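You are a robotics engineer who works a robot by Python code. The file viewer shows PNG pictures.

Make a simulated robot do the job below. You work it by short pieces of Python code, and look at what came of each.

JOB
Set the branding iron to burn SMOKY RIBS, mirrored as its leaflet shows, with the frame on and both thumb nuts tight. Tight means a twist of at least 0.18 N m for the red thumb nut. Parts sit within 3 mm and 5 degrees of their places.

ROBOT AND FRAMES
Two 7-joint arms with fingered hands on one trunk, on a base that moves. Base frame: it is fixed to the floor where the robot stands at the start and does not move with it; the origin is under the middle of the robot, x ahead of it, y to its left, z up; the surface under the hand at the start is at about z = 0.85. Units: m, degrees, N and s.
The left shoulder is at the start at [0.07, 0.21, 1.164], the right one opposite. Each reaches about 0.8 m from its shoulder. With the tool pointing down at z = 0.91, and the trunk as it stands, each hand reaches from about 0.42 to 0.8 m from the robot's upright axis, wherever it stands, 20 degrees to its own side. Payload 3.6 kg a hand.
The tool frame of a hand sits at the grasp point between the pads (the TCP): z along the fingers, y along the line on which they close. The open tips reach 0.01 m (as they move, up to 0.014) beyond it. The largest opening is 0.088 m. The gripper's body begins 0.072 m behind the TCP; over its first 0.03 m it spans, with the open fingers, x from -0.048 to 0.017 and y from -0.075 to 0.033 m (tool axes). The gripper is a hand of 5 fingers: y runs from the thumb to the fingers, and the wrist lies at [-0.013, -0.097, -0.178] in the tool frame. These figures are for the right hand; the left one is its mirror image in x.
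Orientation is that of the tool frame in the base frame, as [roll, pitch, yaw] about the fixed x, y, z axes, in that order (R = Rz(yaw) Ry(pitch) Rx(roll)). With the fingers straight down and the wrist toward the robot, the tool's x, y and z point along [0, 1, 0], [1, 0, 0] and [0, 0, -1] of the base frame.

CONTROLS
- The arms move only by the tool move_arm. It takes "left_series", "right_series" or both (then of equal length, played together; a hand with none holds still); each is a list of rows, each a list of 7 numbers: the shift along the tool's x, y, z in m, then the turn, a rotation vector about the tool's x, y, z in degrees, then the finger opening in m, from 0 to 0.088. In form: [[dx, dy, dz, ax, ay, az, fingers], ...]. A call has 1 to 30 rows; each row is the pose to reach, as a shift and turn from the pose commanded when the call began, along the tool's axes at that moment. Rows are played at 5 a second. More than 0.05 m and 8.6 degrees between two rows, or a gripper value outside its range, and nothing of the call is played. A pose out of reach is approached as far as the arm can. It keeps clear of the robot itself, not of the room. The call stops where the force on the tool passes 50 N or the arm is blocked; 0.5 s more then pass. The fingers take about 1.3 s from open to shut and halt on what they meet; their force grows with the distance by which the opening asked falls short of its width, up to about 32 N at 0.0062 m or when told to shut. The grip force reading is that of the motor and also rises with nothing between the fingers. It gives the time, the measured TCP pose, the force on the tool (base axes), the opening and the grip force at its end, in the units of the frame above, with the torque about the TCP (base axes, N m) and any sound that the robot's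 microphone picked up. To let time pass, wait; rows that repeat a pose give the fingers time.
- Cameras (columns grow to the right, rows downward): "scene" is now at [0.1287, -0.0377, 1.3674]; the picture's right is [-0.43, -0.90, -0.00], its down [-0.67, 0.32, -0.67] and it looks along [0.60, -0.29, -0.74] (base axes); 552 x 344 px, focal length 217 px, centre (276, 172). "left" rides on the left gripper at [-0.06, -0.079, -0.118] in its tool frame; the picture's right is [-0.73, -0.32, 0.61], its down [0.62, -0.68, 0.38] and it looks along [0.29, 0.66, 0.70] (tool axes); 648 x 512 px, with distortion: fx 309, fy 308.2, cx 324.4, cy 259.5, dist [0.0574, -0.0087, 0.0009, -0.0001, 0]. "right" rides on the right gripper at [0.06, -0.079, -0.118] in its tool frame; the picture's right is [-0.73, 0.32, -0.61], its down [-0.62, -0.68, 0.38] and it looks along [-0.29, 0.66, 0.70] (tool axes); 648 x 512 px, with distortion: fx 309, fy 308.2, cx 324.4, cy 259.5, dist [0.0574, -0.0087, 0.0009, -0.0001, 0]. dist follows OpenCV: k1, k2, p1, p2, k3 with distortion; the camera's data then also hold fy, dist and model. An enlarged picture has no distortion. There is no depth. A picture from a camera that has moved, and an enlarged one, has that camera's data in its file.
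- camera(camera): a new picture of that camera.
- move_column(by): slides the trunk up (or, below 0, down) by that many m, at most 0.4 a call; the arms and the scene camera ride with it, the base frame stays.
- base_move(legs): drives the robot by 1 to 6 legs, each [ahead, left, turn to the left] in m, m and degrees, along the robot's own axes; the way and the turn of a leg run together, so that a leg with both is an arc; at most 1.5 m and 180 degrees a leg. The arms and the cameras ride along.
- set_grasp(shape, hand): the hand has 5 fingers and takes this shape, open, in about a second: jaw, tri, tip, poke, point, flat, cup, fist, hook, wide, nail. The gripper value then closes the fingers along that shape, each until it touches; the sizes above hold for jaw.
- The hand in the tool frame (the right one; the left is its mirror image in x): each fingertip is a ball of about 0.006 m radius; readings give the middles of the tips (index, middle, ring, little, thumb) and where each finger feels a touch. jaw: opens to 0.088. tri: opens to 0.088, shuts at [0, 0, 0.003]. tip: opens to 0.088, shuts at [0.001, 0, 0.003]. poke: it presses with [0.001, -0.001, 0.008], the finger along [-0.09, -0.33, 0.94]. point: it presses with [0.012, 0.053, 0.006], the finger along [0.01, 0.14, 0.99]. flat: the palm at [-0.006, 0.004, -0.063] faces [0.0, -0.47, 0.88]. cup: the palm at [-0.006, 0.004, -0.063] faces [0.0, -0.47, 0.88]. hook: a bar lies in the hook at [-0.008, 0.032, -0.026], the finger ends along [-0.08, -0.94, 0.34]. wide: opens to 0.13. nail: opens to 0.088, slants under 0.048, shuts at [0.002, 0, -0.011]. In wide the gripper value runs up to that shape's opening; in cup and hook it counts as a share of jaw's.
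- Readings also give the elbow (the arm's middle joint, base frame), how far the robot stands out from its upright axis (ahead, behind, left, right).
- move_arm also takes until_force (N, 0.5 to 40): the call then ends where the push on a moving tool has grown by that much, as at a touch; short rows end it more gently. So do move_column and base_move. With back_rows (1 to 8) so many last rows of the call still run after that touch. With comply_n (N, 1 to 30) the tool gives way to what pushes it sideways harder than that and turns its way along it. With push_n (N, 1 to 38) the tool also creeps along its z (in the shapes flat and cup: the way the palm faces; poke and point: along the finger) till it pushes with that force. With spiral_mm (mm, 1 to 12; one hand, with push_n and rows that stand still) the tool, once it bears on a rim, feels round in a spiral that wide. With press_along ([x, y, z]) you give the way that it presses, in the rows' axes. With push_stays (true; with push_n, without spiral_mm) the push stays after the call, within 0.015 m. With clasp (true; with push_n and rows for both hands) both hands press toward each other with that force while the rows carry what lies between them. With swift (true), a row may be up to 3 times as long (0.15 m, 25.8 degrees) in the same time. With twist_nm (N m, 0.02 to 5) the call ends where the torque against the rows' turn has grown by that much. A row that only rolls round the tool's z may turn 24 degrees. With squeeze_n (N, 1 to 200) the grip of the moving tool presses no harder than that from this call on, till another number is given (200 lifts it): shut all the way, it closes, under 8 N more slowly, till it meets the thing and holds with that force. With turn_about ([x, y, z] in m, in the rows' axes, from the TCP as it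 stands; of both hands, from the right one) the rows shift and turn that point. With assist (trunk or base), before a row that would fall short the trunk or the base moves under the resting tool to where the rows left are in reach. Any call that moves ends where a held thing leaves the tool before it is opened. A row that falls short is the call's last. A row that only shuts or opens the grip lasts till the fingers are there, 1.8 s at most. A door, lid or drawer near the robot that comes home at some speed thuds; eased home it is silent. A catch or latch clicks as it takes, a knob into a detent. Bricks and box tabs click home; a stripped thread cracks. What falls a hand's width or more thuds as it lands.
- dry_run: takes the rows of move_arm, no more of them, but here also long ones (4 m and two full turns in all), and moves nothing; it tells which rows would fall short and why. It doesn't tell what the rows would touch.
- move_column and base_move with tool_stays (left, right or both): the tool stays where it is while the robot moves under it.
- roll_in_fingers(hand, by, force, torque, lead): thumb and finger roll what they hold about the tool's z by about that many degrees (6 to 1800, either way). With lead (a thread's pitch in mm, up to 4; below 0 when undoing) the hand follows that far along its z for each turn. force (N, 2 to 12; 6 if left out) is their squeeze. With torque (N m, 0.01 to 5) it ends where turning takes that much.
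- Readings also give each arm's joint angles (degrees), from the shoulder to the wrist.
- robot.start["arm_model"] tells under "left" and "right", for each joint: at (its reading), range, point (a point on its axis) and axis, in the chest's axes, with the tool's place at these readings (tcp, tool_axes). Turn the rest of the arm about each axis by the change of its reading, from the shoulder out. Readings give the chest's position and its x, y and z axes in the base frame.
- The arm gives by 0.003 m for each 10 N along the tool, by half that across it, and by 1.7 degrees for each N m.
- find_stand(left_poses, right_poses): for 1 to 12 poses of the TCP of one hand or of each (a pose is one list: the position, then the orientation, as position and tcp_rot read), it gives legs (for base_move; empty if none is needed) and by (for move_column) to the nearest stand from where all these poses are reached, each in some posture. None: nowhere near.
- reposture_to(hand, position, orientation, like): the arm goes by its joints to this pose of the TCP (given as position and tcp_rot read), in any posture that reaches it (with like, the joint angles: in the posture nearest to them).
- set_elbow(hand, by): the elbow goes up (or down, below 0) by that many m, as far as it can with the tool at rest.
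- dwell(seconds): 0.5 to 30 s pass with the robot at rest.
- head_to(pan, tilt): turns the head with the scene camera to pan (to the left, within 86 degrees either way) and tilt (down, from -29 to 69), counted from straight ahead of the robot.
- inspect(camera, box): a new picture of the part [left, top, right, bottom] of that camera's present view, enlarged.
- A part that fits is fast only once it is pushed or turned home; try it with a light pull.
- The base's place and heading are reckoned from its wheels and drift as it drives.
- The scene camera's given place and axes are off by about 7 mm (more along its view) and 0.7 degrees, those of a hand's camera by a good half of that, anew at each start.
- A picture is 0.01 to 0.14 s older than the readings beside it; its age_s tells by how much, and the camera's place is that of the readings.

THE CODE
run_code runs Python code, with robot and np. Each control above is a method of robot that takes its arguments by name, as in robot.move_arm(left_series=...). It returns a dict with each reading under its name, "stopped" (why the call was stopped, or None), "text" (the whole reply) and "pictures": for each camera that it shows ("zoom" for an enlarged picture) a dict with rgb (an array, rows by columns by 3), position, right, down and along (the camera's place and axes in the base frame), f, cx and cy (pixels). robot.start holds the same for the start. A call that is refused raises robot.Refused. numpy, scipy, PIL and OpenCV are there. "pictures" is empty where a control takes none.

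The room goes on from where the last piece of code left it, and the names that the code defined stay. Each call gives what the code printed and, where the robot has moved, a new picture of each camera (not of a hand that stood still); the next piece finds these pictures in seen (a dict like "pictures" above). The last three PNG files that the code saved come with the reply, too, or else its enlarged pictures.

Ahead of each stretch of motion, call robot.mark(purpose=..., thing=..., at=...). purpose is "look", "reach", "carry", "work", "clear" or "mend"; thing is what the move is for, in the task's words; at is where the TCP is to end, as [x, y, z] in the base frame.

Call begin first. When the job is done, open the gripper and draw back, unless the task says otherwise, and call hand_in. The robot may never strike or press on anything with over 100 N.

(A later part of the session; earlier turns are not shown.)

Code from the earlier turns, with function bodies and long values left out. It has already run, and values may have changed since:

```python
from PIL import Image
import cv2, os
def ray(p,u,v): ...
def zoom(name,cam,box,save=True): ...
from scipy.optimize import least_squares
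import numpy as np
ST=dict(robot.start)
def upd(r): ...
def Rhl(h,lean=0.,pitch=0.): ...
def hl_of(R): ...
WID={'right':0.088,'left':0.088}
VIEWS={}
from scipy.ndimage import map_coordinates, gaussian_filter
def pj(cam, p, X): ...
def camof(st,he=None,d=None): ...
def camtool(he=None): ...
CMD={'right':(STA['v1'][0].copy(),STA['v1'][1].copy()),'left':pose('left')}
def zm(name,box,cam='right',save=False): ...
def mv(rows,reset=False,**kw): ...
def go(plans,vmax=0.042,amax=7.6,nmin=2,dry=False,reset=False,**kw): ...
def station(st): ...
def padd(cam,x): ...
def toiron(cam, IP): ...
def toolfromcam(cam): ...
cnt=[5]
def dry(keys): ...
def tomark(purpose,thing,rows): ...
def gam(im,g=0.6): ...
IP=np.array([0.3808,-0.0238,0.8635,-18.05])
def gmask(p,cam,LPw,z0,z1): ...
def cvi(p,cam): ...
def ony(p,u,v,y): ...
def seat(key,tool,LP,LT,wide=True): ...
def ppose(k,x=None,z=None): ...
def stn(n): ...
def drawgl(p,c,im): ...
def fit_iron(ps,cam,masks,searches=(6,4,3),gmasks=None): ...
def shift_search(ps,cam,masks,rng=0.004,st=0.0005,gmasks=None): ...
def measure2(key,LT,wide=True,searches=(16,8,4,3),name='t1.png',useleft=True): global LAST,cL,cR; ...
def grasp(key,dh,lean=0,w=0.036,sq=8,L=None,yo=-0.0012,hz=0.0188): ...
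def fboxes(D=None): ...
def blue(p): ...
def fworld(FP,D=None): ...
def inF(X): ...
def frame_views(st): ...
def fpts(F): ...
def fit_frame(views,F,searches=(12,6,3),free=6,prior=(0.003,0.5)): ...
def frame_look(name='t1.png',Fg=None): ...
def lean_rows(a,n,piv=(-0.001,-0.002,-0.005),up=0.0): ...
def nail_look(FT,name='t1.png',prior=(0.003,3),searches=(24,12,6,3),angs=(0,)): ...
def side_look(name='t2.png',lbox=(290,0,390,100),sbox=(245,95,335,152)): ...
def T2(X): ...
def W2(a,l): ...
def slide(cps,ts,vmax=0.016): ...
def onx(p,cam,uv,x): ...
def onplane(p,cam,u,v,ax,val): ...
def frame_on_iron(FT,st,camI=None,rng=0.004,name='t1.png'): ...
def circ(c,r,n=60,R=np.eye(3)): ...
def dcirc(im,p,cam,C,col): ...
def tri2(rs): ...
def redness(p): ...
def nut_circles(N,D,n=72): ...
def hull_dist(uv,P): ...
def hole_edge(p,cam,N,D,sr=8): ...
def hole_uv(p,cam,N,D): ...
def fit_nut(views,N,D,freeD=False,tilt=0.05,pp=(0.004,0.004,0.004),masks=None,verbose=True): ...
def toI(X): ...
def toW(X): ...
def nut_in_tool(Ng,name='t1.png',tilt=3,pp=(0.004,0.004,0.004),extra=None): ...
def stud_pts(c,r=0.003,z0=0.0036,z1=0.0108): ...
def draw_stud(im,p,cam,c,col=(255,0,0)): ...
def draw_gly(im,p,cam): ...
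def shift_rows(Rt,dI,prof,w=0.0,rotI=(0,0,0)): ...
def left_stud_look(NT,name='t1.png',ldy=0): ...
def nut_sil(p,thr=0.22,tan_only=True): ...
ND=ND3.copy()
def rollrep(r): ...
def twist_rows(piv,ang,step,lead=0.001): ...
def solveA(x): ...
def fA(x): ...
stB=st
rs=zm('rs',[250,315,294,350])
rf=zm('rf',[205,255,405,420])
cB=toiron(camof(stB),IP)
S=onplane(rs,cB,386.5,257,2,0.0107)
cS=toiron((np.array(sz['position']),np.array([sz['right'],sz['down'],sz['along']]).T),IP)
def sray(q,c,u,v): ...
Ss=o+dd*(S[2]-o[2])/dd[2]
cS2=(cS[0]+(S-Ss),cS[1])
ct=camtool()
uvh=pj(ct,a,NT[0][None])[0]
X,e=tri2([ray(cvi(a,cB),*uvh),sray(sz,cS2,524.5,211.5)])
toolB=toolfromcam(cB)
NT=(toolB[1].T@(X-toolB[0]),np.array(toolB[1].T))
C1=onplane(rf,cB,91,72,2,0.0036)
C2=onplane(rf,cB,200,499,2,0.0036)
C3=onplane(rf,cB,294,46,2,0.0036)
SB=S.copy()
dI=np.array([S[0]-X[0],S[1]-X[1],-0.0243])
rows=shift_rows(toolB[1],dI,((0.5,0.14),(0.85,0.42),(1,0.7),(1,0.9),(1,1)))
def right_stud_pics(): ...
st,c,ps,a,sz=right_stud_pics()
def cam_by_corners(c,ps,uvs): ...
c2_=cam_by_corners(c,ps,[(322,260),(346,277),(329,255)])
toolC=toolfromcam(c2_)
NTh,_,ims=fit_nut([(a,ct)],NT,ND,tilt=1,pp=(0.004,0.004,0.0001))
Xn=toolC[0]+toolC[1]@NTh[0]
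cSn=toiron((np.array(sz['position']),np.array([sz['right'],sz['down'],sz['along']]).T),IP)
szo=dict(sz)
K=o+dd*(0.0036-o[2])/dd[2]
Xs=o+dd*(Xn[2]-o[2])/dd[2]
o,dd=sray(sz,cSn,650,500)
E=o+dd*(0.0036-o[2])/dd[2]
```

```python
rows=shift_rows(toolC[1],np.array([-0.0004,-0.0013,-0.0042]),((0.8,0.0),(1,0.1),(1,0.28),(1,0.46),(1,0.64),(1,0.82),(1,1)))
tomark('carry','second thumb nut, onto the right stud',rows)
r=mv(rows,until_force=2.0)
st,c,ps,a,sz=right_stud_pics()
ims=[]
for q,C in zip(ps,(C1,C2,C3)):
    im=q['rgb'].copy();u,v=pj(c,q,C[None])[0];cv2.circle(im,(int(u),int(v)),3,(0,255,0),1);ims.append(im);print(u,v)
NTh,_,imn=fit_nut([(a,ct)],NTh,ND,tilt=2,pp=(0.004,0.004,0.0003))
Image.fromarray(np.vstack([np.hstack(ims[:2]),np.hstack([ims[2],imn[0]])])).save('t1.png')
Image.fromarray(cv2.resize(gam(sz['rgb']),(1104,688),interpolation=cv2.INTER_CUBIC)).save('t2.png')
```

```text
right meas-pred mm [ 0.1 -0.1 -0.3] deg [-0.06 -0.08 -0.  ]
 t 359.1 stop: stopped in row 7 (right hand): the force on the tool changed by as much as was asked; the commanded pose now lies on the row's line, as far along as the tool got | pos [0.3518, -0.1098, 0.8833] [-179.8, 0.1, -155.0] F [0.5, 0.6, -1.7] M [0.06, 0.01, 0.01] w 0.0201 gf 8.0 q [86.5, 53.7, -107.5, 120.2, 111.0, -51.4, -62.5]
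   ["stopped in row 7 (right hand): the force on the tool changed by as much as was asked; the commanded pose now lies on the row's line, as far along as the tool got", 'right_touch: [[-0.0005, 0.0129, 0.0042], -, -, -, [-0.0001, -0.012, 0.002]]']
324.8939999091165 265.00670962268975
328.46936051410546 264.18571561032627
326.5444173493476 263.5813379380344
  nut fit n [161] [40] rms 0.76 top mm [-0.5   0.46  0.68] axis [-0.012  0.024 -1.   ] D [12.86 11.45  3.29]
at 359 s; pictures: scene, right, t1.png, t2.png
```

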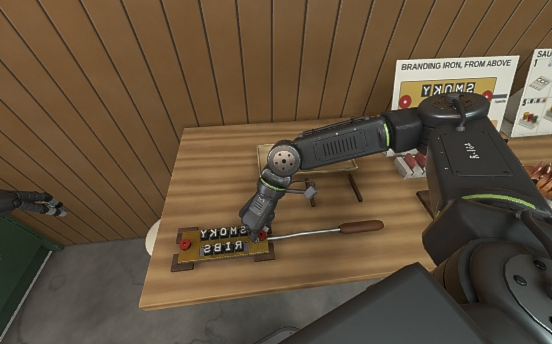

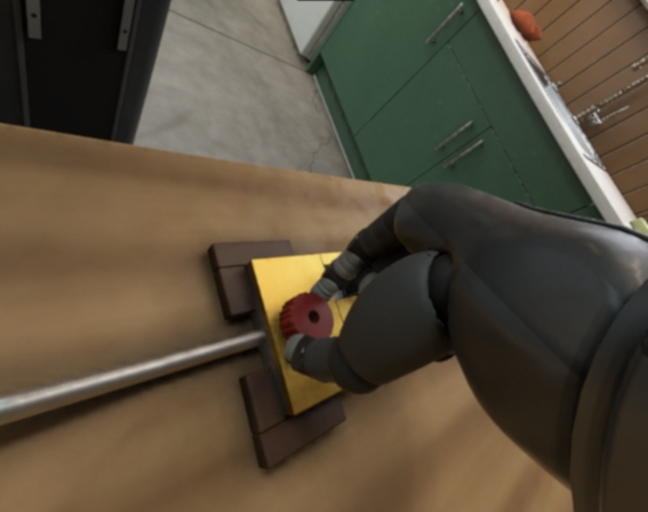

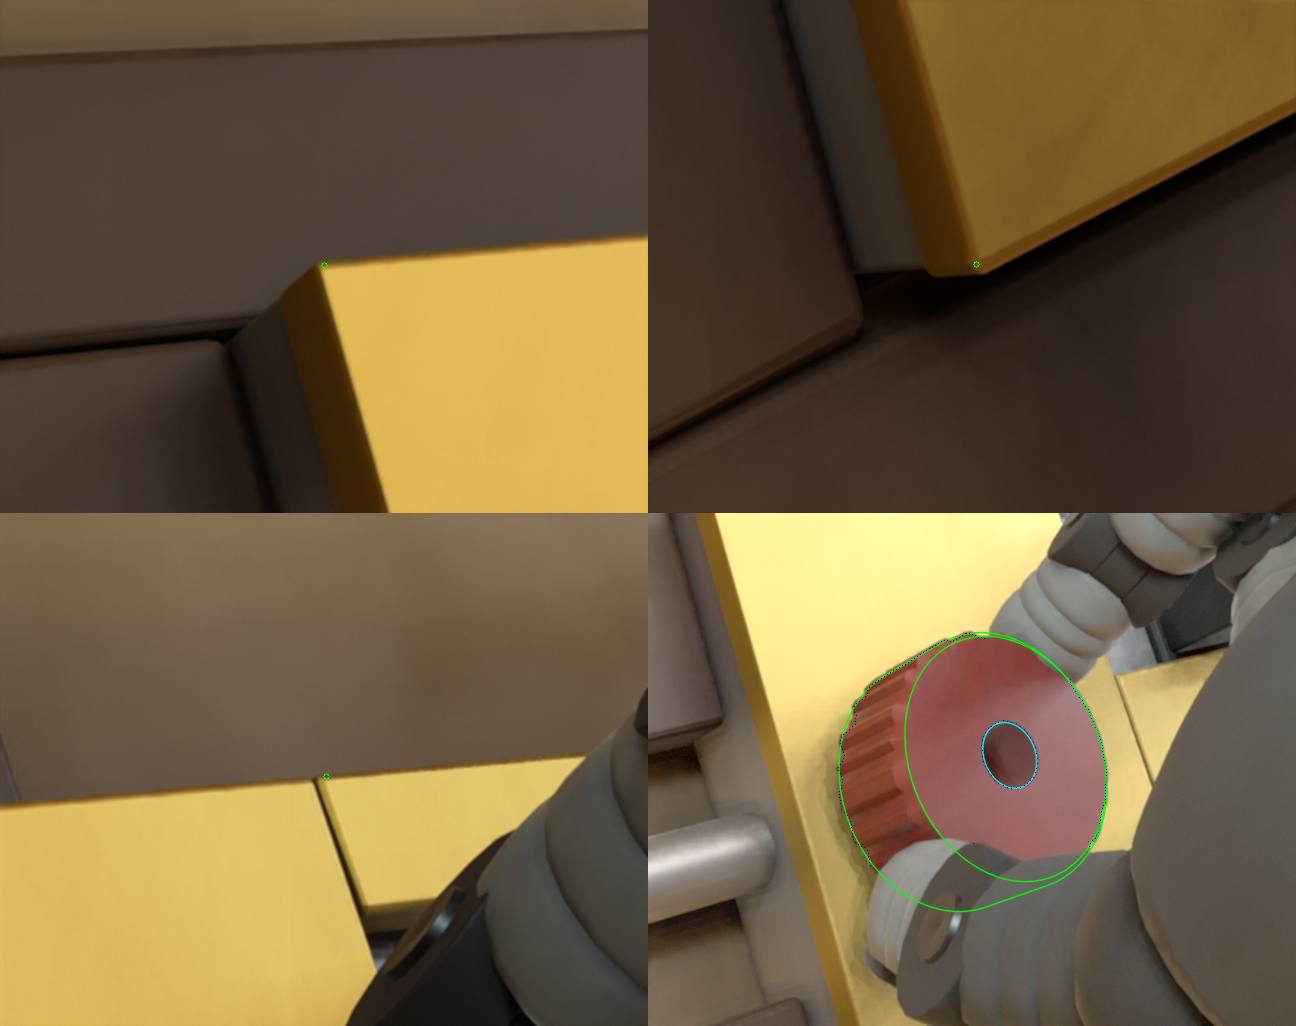

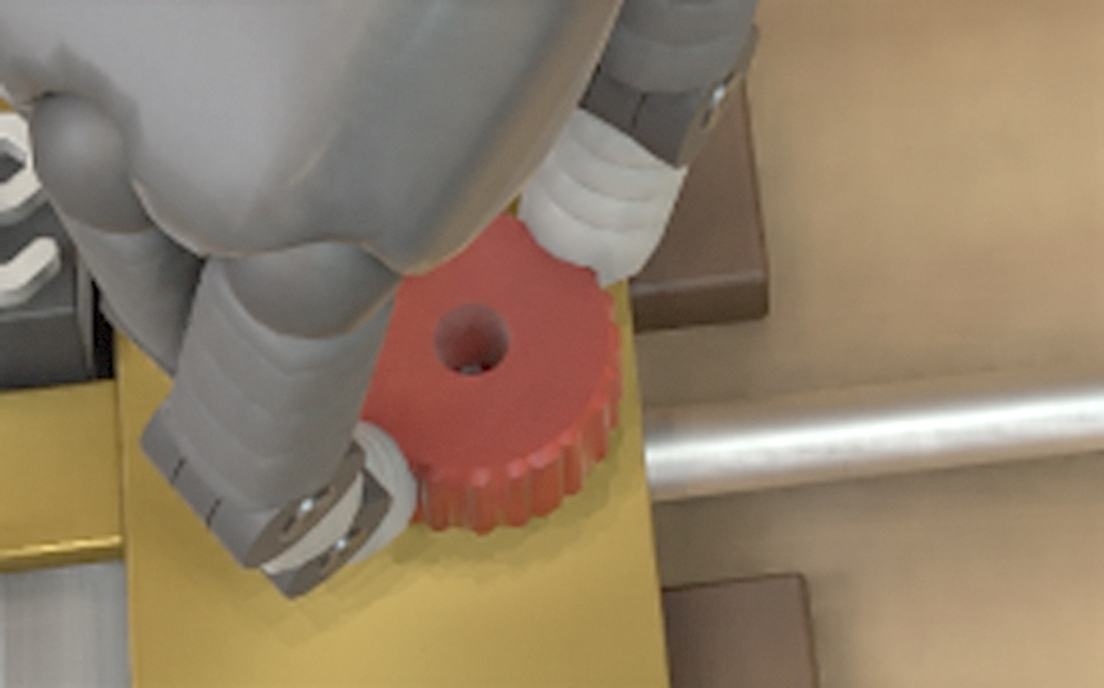

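```python
c2_=cam_by_corners(c,ps,[(318,264),(334,271),(314,266)]);toolC=toolfromcam(c2_)
Xn=toolC[0]+toolC[1]@NTh[0];print('nut top',Xn*1000,'offset',(Xn-SB)*1000)
def nut_on_axis(a,cam):
    # height of the nut's top from the hole's centre, taking it on the stud's axis
    Nq,_,im=fit_nut([(a,ct)],NTh,ND,tilt=0.3,pp=(0.004,0.004,0.002),verbose=False)
    o,d=ray(cvi(a,cam),*pj(ct,a,Nq[0][None])[0]);X,e=tri2([(o,d),(SB,np.array([0,0,1.]))]);return X,e,Nq,im
print(nut_on_axis(a,c2_)[:2])
PS0=[dict(q) for q in ps];UV0=[(318,264),(334,271),(314,266)]
robot.mark(purpose='work',thing='second thumb nut, screw it on the right stud',at=[float(x) for x in CMD['right'][0]-[0,0,0.0045]])
r=upd(robot.roll_in_fingers(hand='right',by=360,force=6,torque=0.07,lead=1.1));rollrep(r)
st,c,ps,a,sz=right_stud_pics()
def auto_corners(ps):
    out=[]
    for q0,uv0,q in zip(PS0,UV0,ps):
        def g(x):
            x=gaussian_filter(x['rgb'].astype(np.float32).sum(2),1.5);return np.log(x+30).astype(np.float32)
        T=g(q0)[uv0[1]-45:uv0[1]+46,uv0[0]-45:uv0[0]+46];M=cv2.matchTemplate(g(q),T,cv2.TM_CCOEFF_NORMED);_,mx,_,loc=cv2.minMaxLoc(M);out.append((loc[0]+45,loc[1]+45))
        if mx<0.9: print('  weak corner match',mx)
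    return out
uvs=auto_corners(ps);c2_=cam_by_corners(c,ps,uvs)
X,e,Nq,im=nut_on_axis(a,c2_);print('nut top on axis',X*1000,e,'in tool',Nq[0]*1000)
Image.fromarray(np.hstack([im[0],cv2.resize(gam(sz['rgb']),(823,513),interpolation=cv2.INTER_CUBIC)])).save('t1.png')
```

```text
cam corr mm [-0.04 -0.06 -0.55] [ 0.16  0.16 -0.19] res [-0.2  1.3 -1.5 -0.4  2.3 -1. ]
nut top [ -0.7099 -89.7666  19.0026] offset [0.0883 0.2528 8.3026]
(array([-0.0007, -0.09  ,  0.0193]), [np.float64(5.495610584915504e-05), np.float64(5.495610584915545e-05)])
['time_s: 377.7', 'right_position: [0.3512, -0.1113, 0.8842]', 'right_tcp_rot: [-179.7, 0.2, -155.0]', 'right_ft_force: [0.0, 0.9, -0.1]', 'right_moment: [0.03, -0.04, -0.01]', 'right_width: 0.0276', 'right_finger_force: 0.2', 'fingers rolled: 359.0', 'strokes: 9'] None
  cam corr mm [-0.04  0.62 -1.57] [ 0.18  0.2  -0.25] res [ 0.1  1.4 -1.9 -0.4  2.5 -1.2]
nut top on axis [ -0.7714 -90.0163  17.9499] [np.float64(2.6986258649128813e-05), np.float64(2.6986258649127756e-05)] in tool [-1.132   1.1206  2.1257]
at 378 s; pictures: scene, right, t1.png
```

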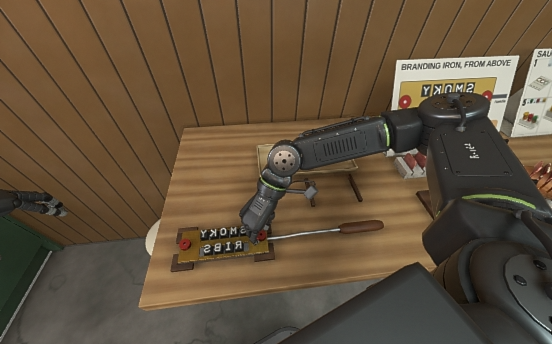

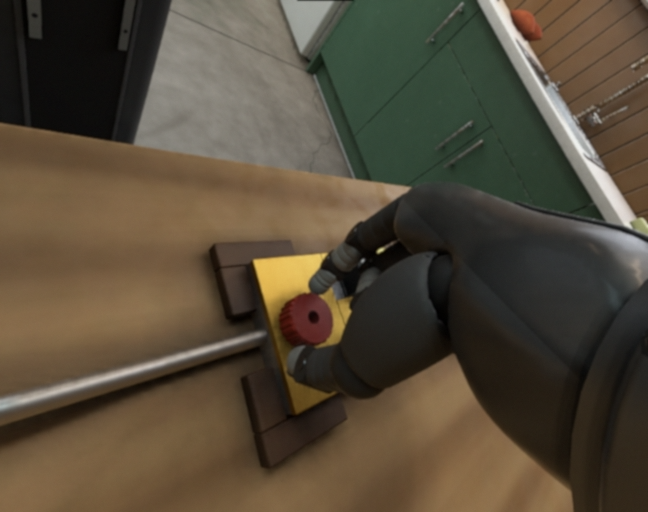

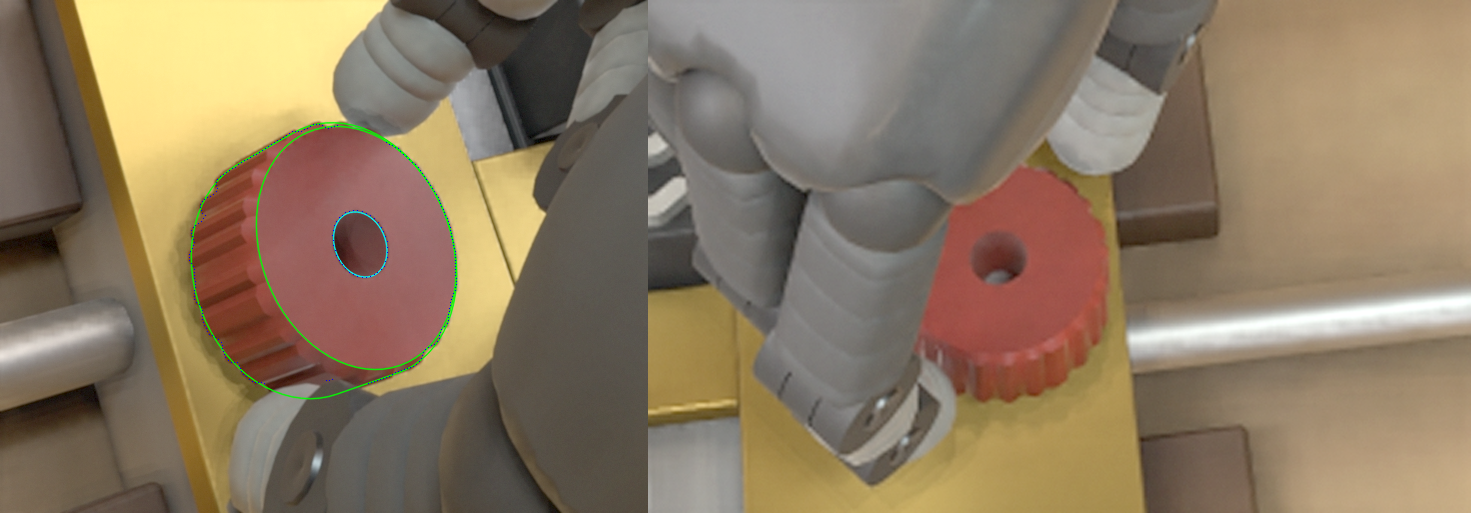

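```python
r=upd(robot.roll_in_fingers(hand='right',by=1000,force=6,torque=0.07,lead=1.7));rollrep(r)
st,c,ps,a,sz=right_stud_pics()
uvs=auto_corners(ps);c2_=cam_by_corners(c,ps,uvs)
X,e,Nq,im=nut_on_axis(a,c2_);print('nut top on axis',X*1000,e,'in tool',Nq[0]*1000)
Image.fromarray(np.hstack([im[0],cv2.resize(gam(sz['rgb']),(823,513),interpolation=cv2.INTER_CUBIC)])).save('t1.png')
```

```text
['time_s: 415.6', 'right_position: [0.3511, -0.1112, 0.8807]', 'right_tcp_rot: [-179.7, 0.1, -155.0]', 'right_ft_force: [-0.9, 0.3, -0.1]', 'right_moment: [-0.01, -0.02, -0.02]', 'right_width: 0.0307', 'right_finger_force: 0.0', 'fingers rolled: 772.0', 'strokes: 18', 'stopped: the twist at the wrist rose to the torque asked for'] the twist at the wrist rose to the torque asked for
  cam corr mm [ 0.38  0.29 -1.61] [ 0.17  0.17 -0.2 ] res [-0.1  1.4 -1.6 -0.4  2.3 -1.1]
nut top on axis [ -0.7422 -90.0128  15.3484] [np.float64(5.6363558617147096e-05), np.float64(5.636355861715443e-05)] in tool [-1.1912  1.1537  0.835 ]
at 416 s; pictures: scene, right, t1.png
```

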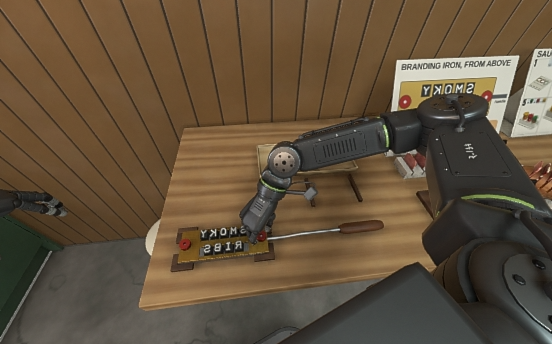

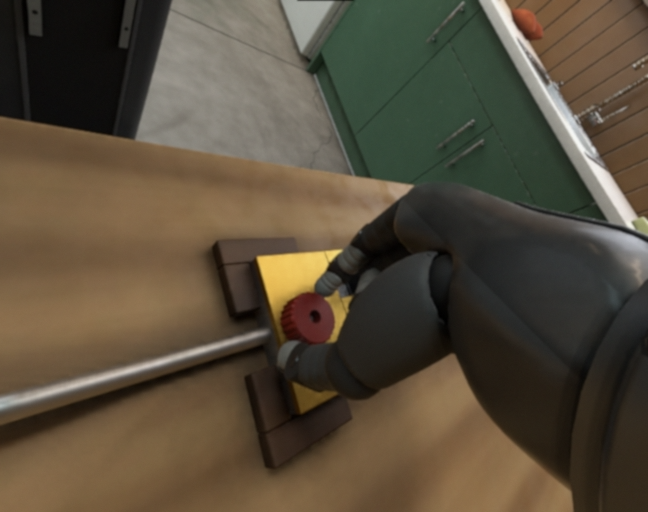

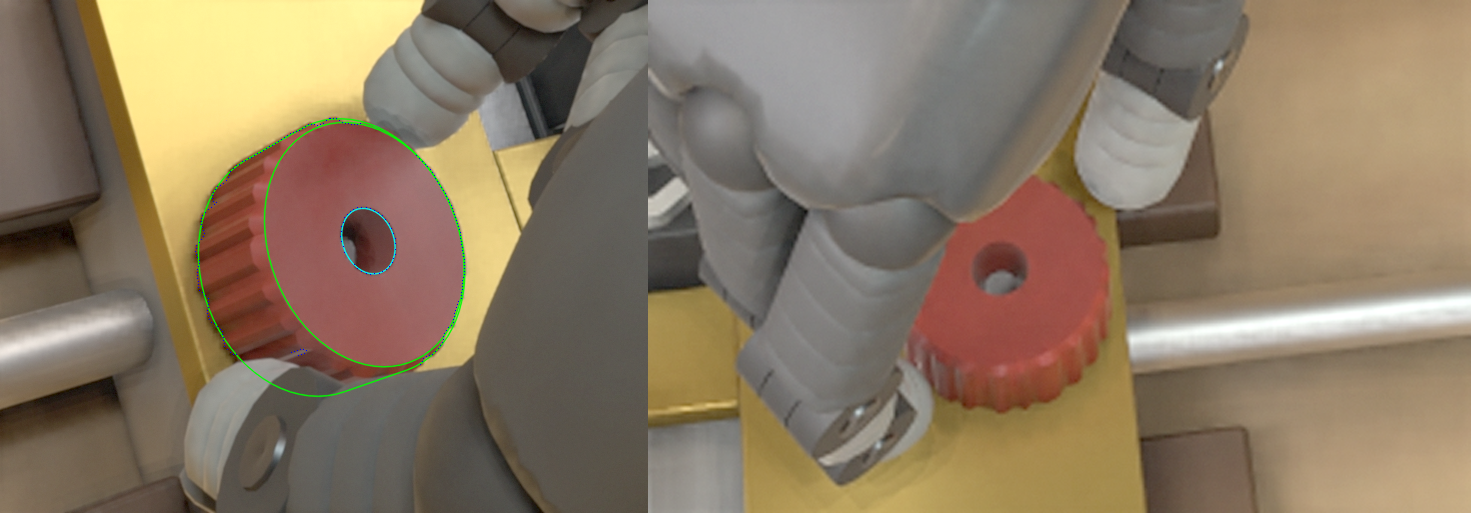

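```python
toolC=toolfromcam(c2_);NTr=toolC[1].T@(X-toolC[0]);print('nut in tool',NTr*1000)
p,R=CMD['right'];NWr=p+R@NTr;h0=hl_of(R)[0];hT=146
Rt=Rhl(hT,0);tg=NWr-Rt@np.array([0.0,0.0003,-0.0012]);print(tg)
keys=[(0.35,p[0]+0.3*(tg[0]-p[0]),p[1]+0.3*(tg[1]-p[1]),p[2]+0.009,h0+6,0,0.042),(1,tg[0],tg[1],tg[2]+0.018,hT,0,0.07)]
rr=dry([(tg[0],tg[1],tg[2]+0.018,hT,0,0.04),(tg[0],tg[1],tg[2],hT,0,0.04),(tg[0],tg[1],tg[2],hT-70,0,0.04)])
if 'every row' in rr['text']:
    robot.mark(purpose='reach',thing='right thumb nut, grip with three fingers',at=[float(x) for x in tg])
    r=go(keys,vmax=0.012)
    r=upd(robot.set_grasp(shape='tri',hand='right'));WID['right']=0.088
    tp,tR=CMD['right']
    NT,st,a,ims=nut_in_tool((tR.T@(NWr-tp),tR.T),tilt=0.2,pp=(0.004,0.004,0.0003))
```

```text
nut in tool [-0.9563  0.9265  0.4447]
[ 0.3518 -0.1101  0.8791]
every row is in reach
right meas-pred mm [0.2 1.  0.2] deg [ 0.36 -0.   -0.1 ]
 t 417.9 stop: None | pos [0.352, -0.1091, 0.8973] [179.8, 0.3, -124.1] F [0.5, 0.2, 0.3] M [-0.01, 0.0, -0.03] w 0.0709 gf 0.1 q [84.8, 44.7, -102.7, 111.5, 118.8, -71.2, -88.9]
  nut fit n [259] [36] rms 1.00 top mm [ 0.99  1.08 18.16] axis [-0.009  0.009 -1.   ] D [12.86 11.45  3.29]
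  tips mm [[7.2, 48.6, 1.9], [0.4, -50.7, 1.5]] mid [ 3.8 -1.1  1.7]
at 419 s; pictures: scene, right, t1.png
```

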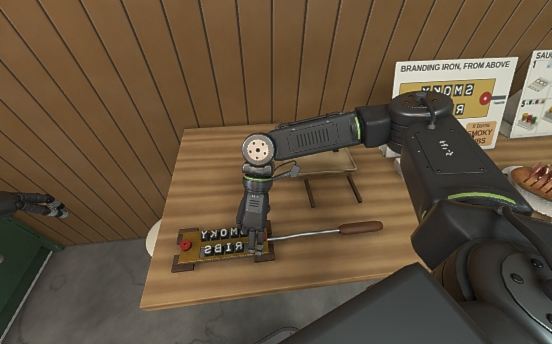

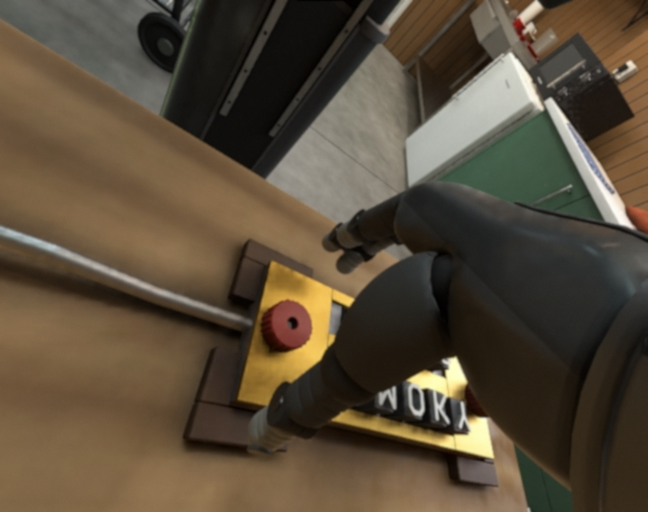

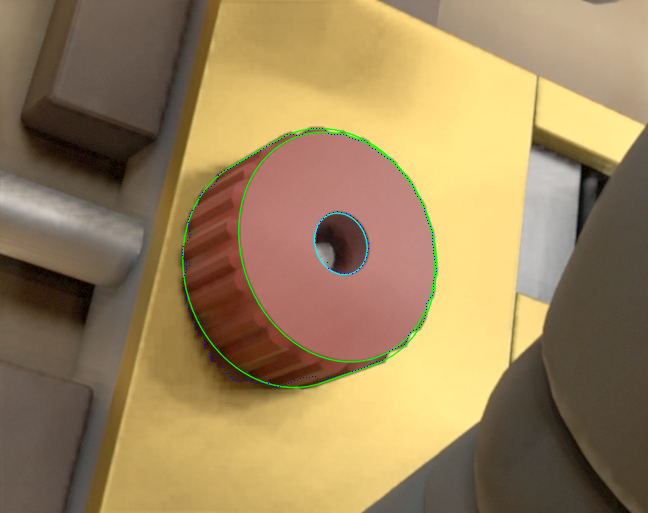

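```python
d=np.array([0.0010,0.0003,0.0184])
rows={'right_series':[[*map(float,d*[a,a,b]),0,0,0,w] for a,b,w in ((0.3,0.05,0.074),(0.6,0.22,0.060),(0.9,0.5,0.047),(1,0.8,0.038),(1,1,0.037))]}
tomark('reach','right thumb nut',rows)
r=mv(rows)
print(ST['right_fingertips'])
NT,st,a,ims=nut_in_tool((NT[0]-d-[0,0,0.0006],NT[1]),tilt=0.2,pp=(0.004,0.004,0.0005))
```

```text
right meas-pred mm [ 1.1  1.5 -0.1] deg [ 0.12 -0.08 -0.05]
 t 421.2 stop: None | pos [0.3522, -0.1087, 0.8787] [179.9, 0.3, -124.1] F [-0.2, 0.0, 0.6] M [-0.02, 0.01, -0.02] w 0.0373 gf 7.0 q [82.6, 44.2, -103.4, 110.2, 116.9, -70.1, -90.0]
[[0.0065, 0.024, 0.0025], [-0.0066, 0.0242, 0.0032], [-0.0211, -0.0058, -0.0459], [-0.0303, -0.0067, -0.0516], [0.0, -0.0253, 0.0026]]
  nut fit n [265] [36] rms 0.85 top mm [-0.12  0.52 -1.29] axis [-0.015  0.013 -1.   ] D [12.86 11.45  3.29]
  tips mm [[6.5, 24.0, 2.5], [0.0, -25.3, 2.6]] mid [ 3.2 -0.6  2.6]
at 421 s; pictures: scene, right, t1.png
```

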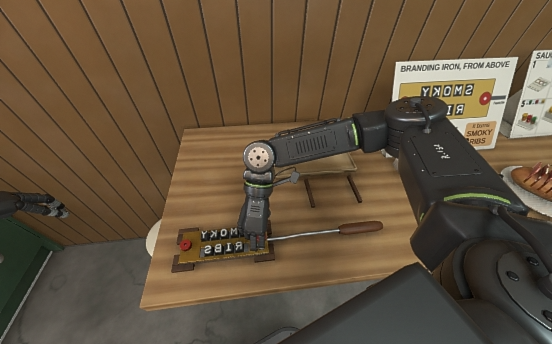

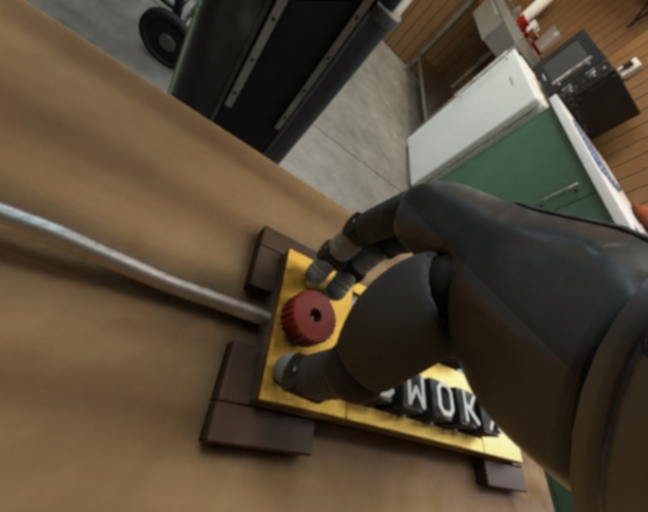

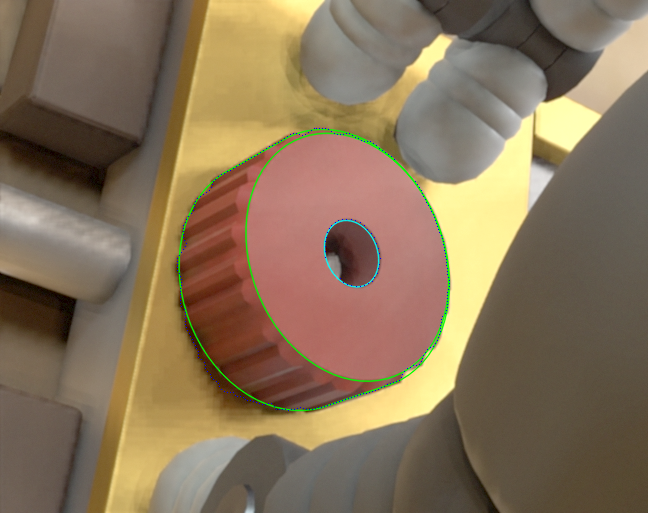

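```python
r=mv({'right_series':[[0,0,-0.0002,0,0,0,0.0]]},squeeze_n=22)
print(ST['right_fingertips'])
tc=ST.get('right_touch');print(tc)
ok=tc is not None and all(tc[i] is not None for i in (0,1,4)) and all(tc[i][2]<0.007 for i in (0,1,4)) and ST['right_finger_force']>12
if ok:
    robot.mark(purpose='work',thing='right thumb nut, tighten',at=[float(x) for x in CMD['right'][0]])
    r=mv(twist_rows((0.0002,0.0005),57,3.0),twist_nm=0.25)
    print(ST['right_fingertips'])
NT,st,a,ims=nut_in_tool(NT,tilt=0.2,pp=(0.004,0.004,0.0005))
sz=dict(zoom('s9','scene',[225,205,305,255],False));Image.fromarray(cv2.resize(gam(sz['rgb']),(1104,688),interpolation=cv2.INTER_CUBIC)).save('t2.png')
```

```text
right meas-pred mm [ 0.6  1.3 -0.1] deg [ 0.14  0.03 -0.03]
 t 422.0 stop: stopped in row 1 (right hand): the held thing left the tool; the commanded pose is now the measured one | pos [0.3521, -0.1084, 0.8788] [179.8, 0.3, -124.1] F [0.2, 1.2, 3.0] M [0.02, 0.04, -0.01] w 0.0261 gf 0.0 q [82.6, 44.2, -103.4, 110.2, 117.0, -70.1, -90.0]
   ['stopped in row 1 (right hand): the held thing left the tool; the commanded pose is now the measured one']
[[0.0069, 0.0186, 0.0038], [-0.0081, 0.0157, 0.0026], [-0.0205, -0.0057, -0.0469], [-0.0303, -0.0067, -0.0516], [-0.0003, -0.0215, 0.0028]]
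[[-0.0005, 0.0129, 0.0042], None, None, None, [-0.0001, -0.012, 0.002]]
  nut fit n [206] [37] rms 1.14 top mm [-0.01  0.24 -1.3 ] axis [-0.02   0.015 -1.   ] D [12.86 11.45  3.29]
  tips mm [[6.9, 18.6, 3.8], [-0.3, -21.5, 2.8]] mid [ 3.3 -1.4  3.3]
at 422 s; pictures: scene, right, t1.png, t2.png
```

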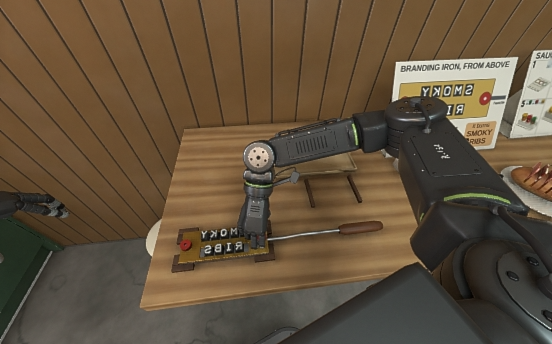

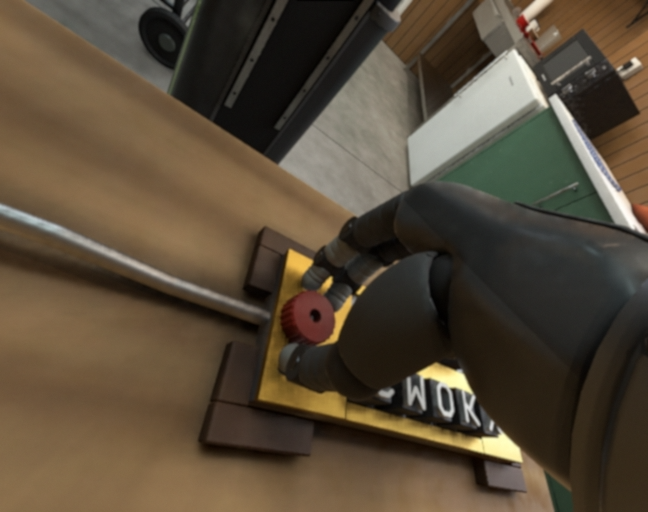

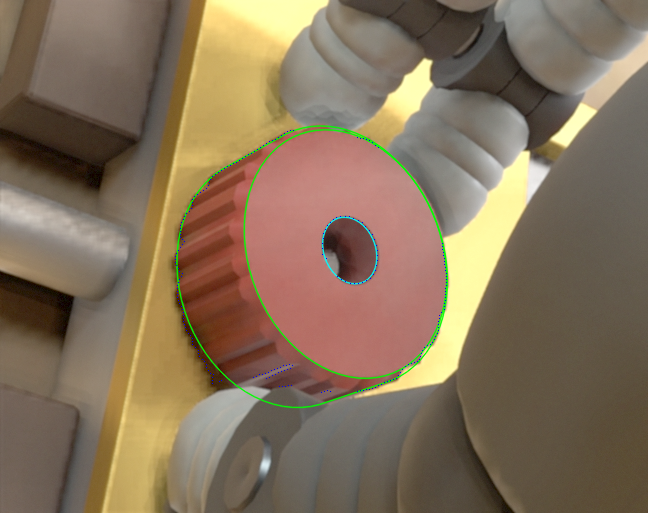

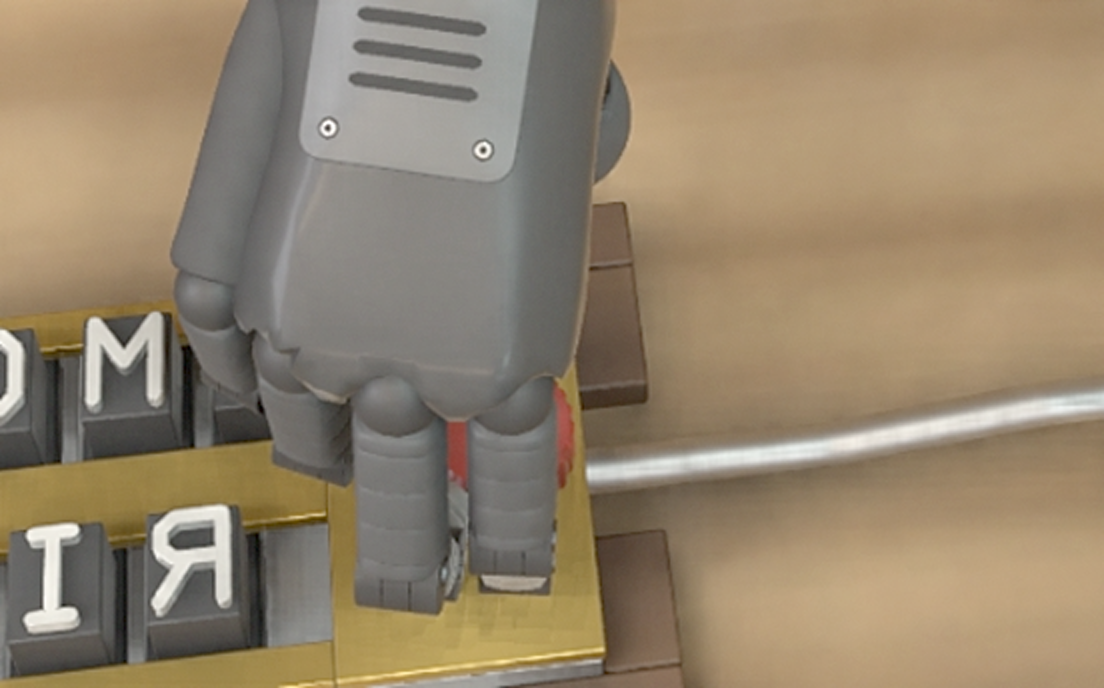

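```python
r=mv({'right_series':[[0,0,-0.001,0,0,0,0.0],[0,0,-0.001,0,0,0,0.0],[0,0,-0.001,0,0,0,0.0]]},squeeze_n=22)
print(ST['right_fingertips'])
NT,st,a,ims=nut_in_tool(NT,tilt=0.2,pp=(0.004,0.004,0.0007))
```

```text
right meas-pred mm [3.1 2.6 0. ] deg [ 0.55 -0.04 -0.12]
 t 423.2 stop: None | pos [0.3552, -0.1058, 0.8798] [179.6, 0.7, -124.2] F [6.2, 11.0, 0.8] M [0.17, -0.05, -0.12] w 0.0135 gf 20.5 q [82.6, 44.0, -103.1, 109.9, 117.2, -69.9, -90.1]
   ['right_touch: [[0.0077, 0.0133, 0.0032], [-0.0044, 0.0084, 0.0105], -, -, [0.0031, -0.0112, 0.0019]]']
[[0.0074, 0.0132, 0.0033], [-0.0085, 0.0087, 0.0041], [-0.0205, -0.0064, -0.0517], [-0.0295, -0.007, -0.056], [0.003, -0.0132, 0.0017]]
  nut fit n [134] [35] rms 0.93 top mm [ 5.25  0.48 -1.44] axis [-0.018  0.018 -1.   ] D [12.86 11.45  3.29]
  tips mm [[7.4, 13.2, 3.3], [3.0, -13.2, 1.7]] mid [5.2 0.  2.5]
at 423 s; pictures: scene, right, t1.png
```

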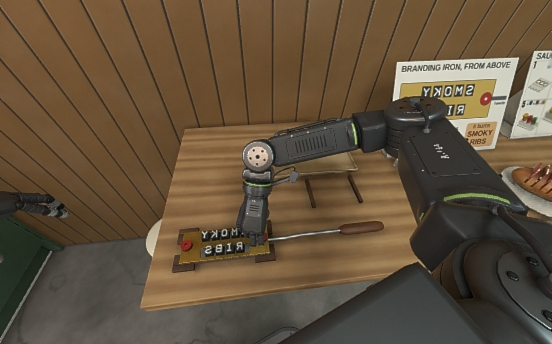

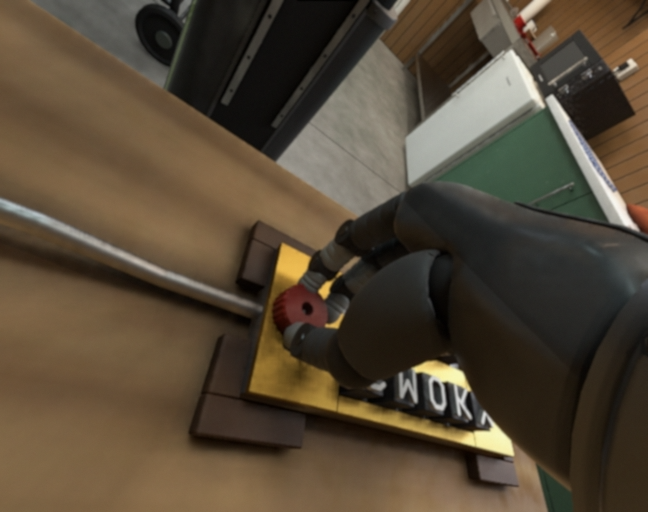

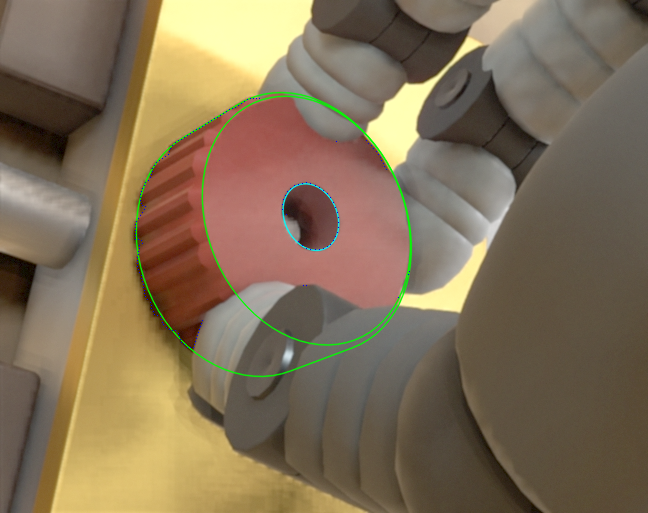

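```python
robot.mark(purpose='mend',thing='right thumb nut, grip anew',at=[0.352,-0.1087,0.880])
r=mv({'right_series':[[0,0,0,0,0,0,0.040]]},reset=True)
print(ST['right_fingertips'])
NT,st,a,ims=nut_in_tool((np.array([0.001,0.0003,-0.0005]),NT[1]),tilt=0.2,pp=(0.004,0.004,0.0007))
pl=zm('lfb',[430,0,630,160],'left');Image.fromarray(gam(pl['rgb'])).save('t2.png')
```

```text
right meas-pred mm [ 2.  -0.4  0.9] deg [ 0.14 -0.05 -0.06]
 t 425.7 stop: None | pos [0.3556, -0.1075, 0.8807] [179.7, 0.6, -124.2] F [-0.7, 0.2, -0.8] M [0.0, 0.01, 0.01] w 0.0405 gf 0.1 q [82.5, 43.7, -103.0, 109.6, 117.2, -70.1, -90.0]
[[0.0084, 0.0259, 0.0028], [-0.0081, 0.0261, 0.0029], [-0.0216, -0.0056, -0.0476], [-0.031, -0.0076, -0.052], [0.0002, -0.0273, 0.0022]]
  nut fit n [274] [35] rms 0.85 top mm [ 4.17  0.95 -0.63] axis [-0.023  0.019 -1.   ] D [12.86 11.45  3.29]
  tips mm [[8.4, 25.9, 2.8], [0.2, -27.3, 2.2]] mid [ 4.3 -0.7  2.5]
at 426 s; pictures: scene, right, t1.png, t2.png
```

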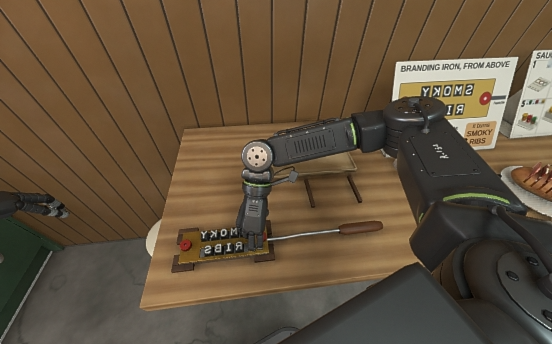

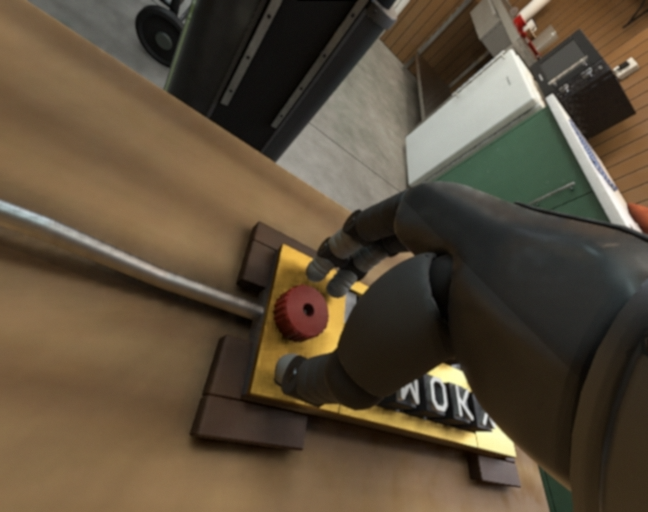

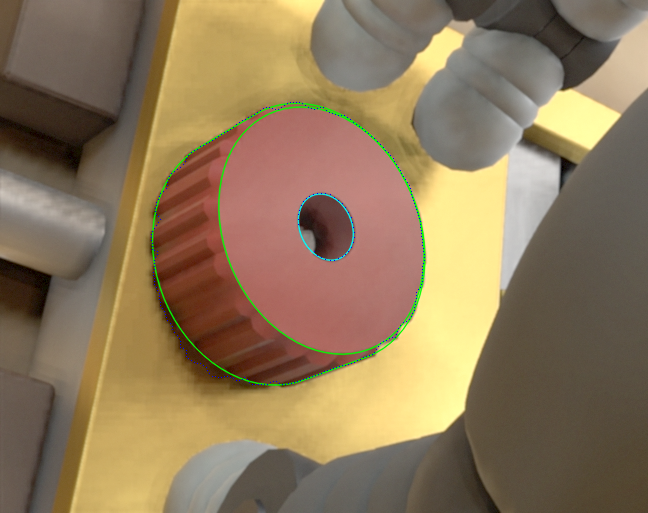

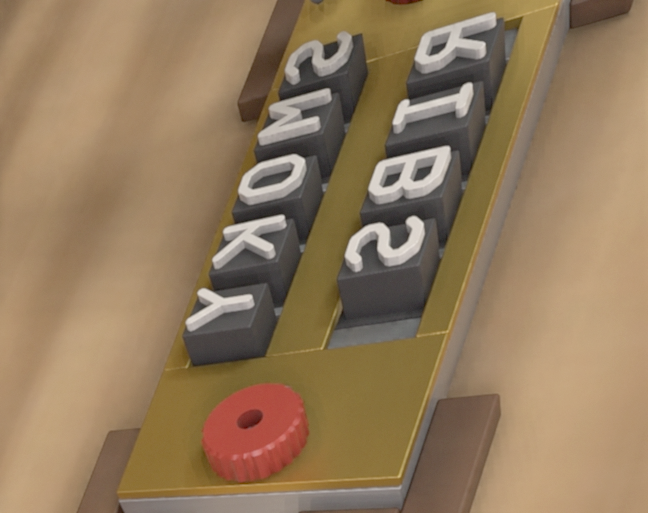

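```python
d=np.array([0.0048,0.0006,0.0])
r=mv({'right_series':[[*map(float,d*0.6),0,0,0,0.037],[*map(float,d),0,0,0,0.034]]})
NT,st,a,ims=nut_in_tool((NT[0]-d,NT[1]),tilt=0.2,pp=(0.004,0.004,0.0005));im0=ims[0];print(ST['right_fingertips'])
if -0.002<NT[0][0]<0.0004 and abs(NT[0][1])<0.0015 and NT[0][2]>-0.0013:
    r=mv({'right_series':[[0,0,0,0,0,0,0.0]]},squeeze_n=12)
    print(ST['right_fingertips'])
    NT,st,a,ims=nut_in_tool(NT,tilt=0.2,pp=(0.004,0.004,0.0005),extra=[im0])
```

```text
right meas-pred mm [-3.1 -3.1 -1.5] deg [ 0.11 -0.04 -0.05]
 t 426.7 stop: None | pos [0.3493, -0.1142, 0.8792] [179.7, 0.6, -124.2] F [-0.9, -0.5, 0.2] M [-0.01, -0.01, 0.0] w 0.0309 gf 0.1 q [82.3, 45.3, -103.1, 111.1, 116.7, -70.1, -90.1]
  nut fit n [177] [37] rms 1.06 top mm [-4.95  0.84 -1.23] axis [-0.025  0.024 -0.999] D [12.86 11.45  3.29]
  tips mm [[7.6, 22.0, 4.8], [-0.2, -21.5, 3.7]] mid [3.7 0.3 4.2]
[[0.0076, 0.022, 0.0048], [-0.0079, 0.0226, 0.0031], [-0.0216, -0.0056, -0.0476], [-0.0295, -0.0075, -0.0524], [-0.0002, -0.0215, 0.0037]]
at 427 s; pictures: scene, right, t1.png
```

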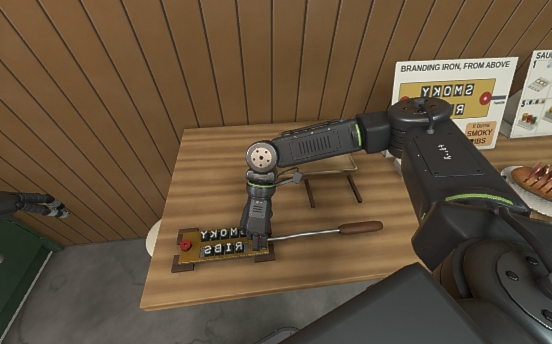

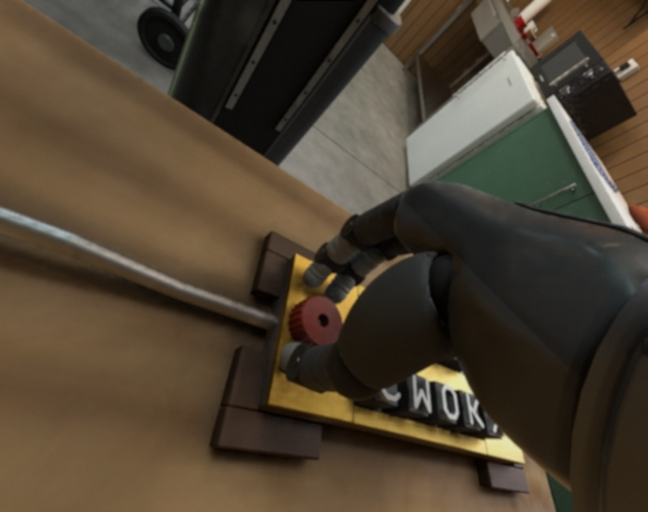

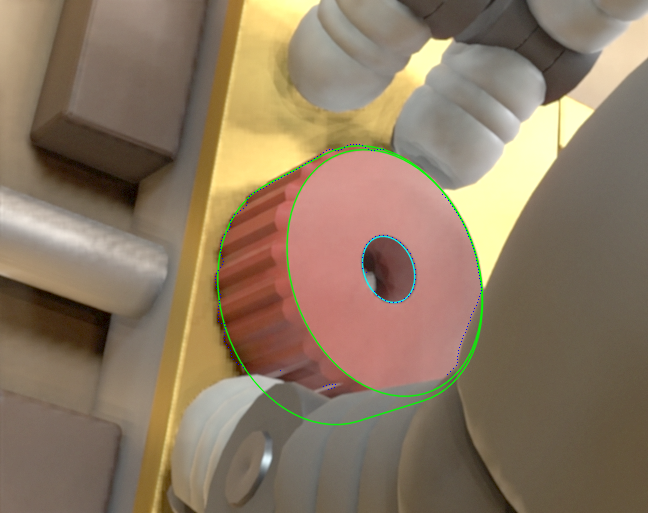

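```python
d=np.array([-0.0042,0.0004,-0.0006])
r=mv({'right_series':[[*map(float,d*0.6),0,0,0,0.034],[*map(float,d),0,0,0,0.034]]},reset=True)
NT,st,a,ims=nut_in_tool((NT[0]-d,NT[1]),tilt=0.2,pp=(0.004,0.004,0.0005));im0=ims[0];print(ST['right_fingertips'])
if -0.002<NT[0][0]<0.0004 and abs(NT[0][1])<0.0015 and NT[0][2]>-0.0013:
    r=mv({'right_series':[[0,0,0,0,0,0,0.0]]},squeeze_n=12)
    print(ST['right_fingertips'])
    NT,st,a,ims=nut_in_tool(NT,tilt=0.2,pp=(0.004,0.004,0.0005),extra=[im0])
```

```text
right meas-pred mm [-2.2 -1.3 -2.4] deg [-0.03  0.04 -0.03]
 t 427.6 stop: None | pos [0.3507, -0.1103, 0.8782] [179.7, 0.5, -124.2] F [-0.1, 0.5, -0.2] M [0.0, 0.0, -0.02] w 0.0332 gf 0.0 q [82.3, 44.5, -102.9, 110.5, 116.8, -70.1, -89.8]
  nut fit n [290] [36] rms 1.09 top mm [-0.35  0.04 -0.48] axis [-0.028  0.023 -0.999] D [12.86 11.45  3.29]
  tips mm [[8.5, 22.5, 4.0], [-0.5, -24.3, 2.0]] mid [ 4.  -0.9  3. ]
[[0.0085, 0.0225, 0.004], [-0.0082, 0.023, 0.0041], [-0.0208, -0.0063, -0.0464], [-0.0295, -0.0075, -0.0524], [-0.0005, -0.0243, 0.002]]
right meas-pred mm [ 0.2 -0.1 -0.5] deg [ 0.06 -0.03 -0.02]
 t 428.8 stop: None | pos [0.3509, -0.1104, 0.8777] [179.7, 0.6, -124.2] F [-0.3, 0.0, 0.3] M [0.0, 0.02, 0.02] w 0.0191 gf 11.7 q [82.2, 44.5, -102.9, 110.4, 116.8, -70.1, -89.9]
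   ['right_touch: [[0.0057, 0.0105, 0.004], [-0.0059, 0.0109, 0.0038], -, -, [0.0004, -0.0123, 0.0015]]']
[[0.0072, 0.0141, 0.0029], [-0.0068, 0.0137, 0.0037], [-0.0209, -0.0059, -0.0497], [-0.0302, -0.0078, -0.0538], [-0.0002, -0.017, 0.0016]]
  nut fit n [125] [37] rms 0.75 top mm [-0.12 -0.05 -1.34] axis [-0.029  0.024 -0.999] D [12.86 11.45  3.29]
  tips mm [[7.2, 14.1, 2.9], [-0.2, -17.0, 1.6]] mid [ 3.5 -1.5  2.2]
at 429 s; pictures: scene, right, t1.png
```

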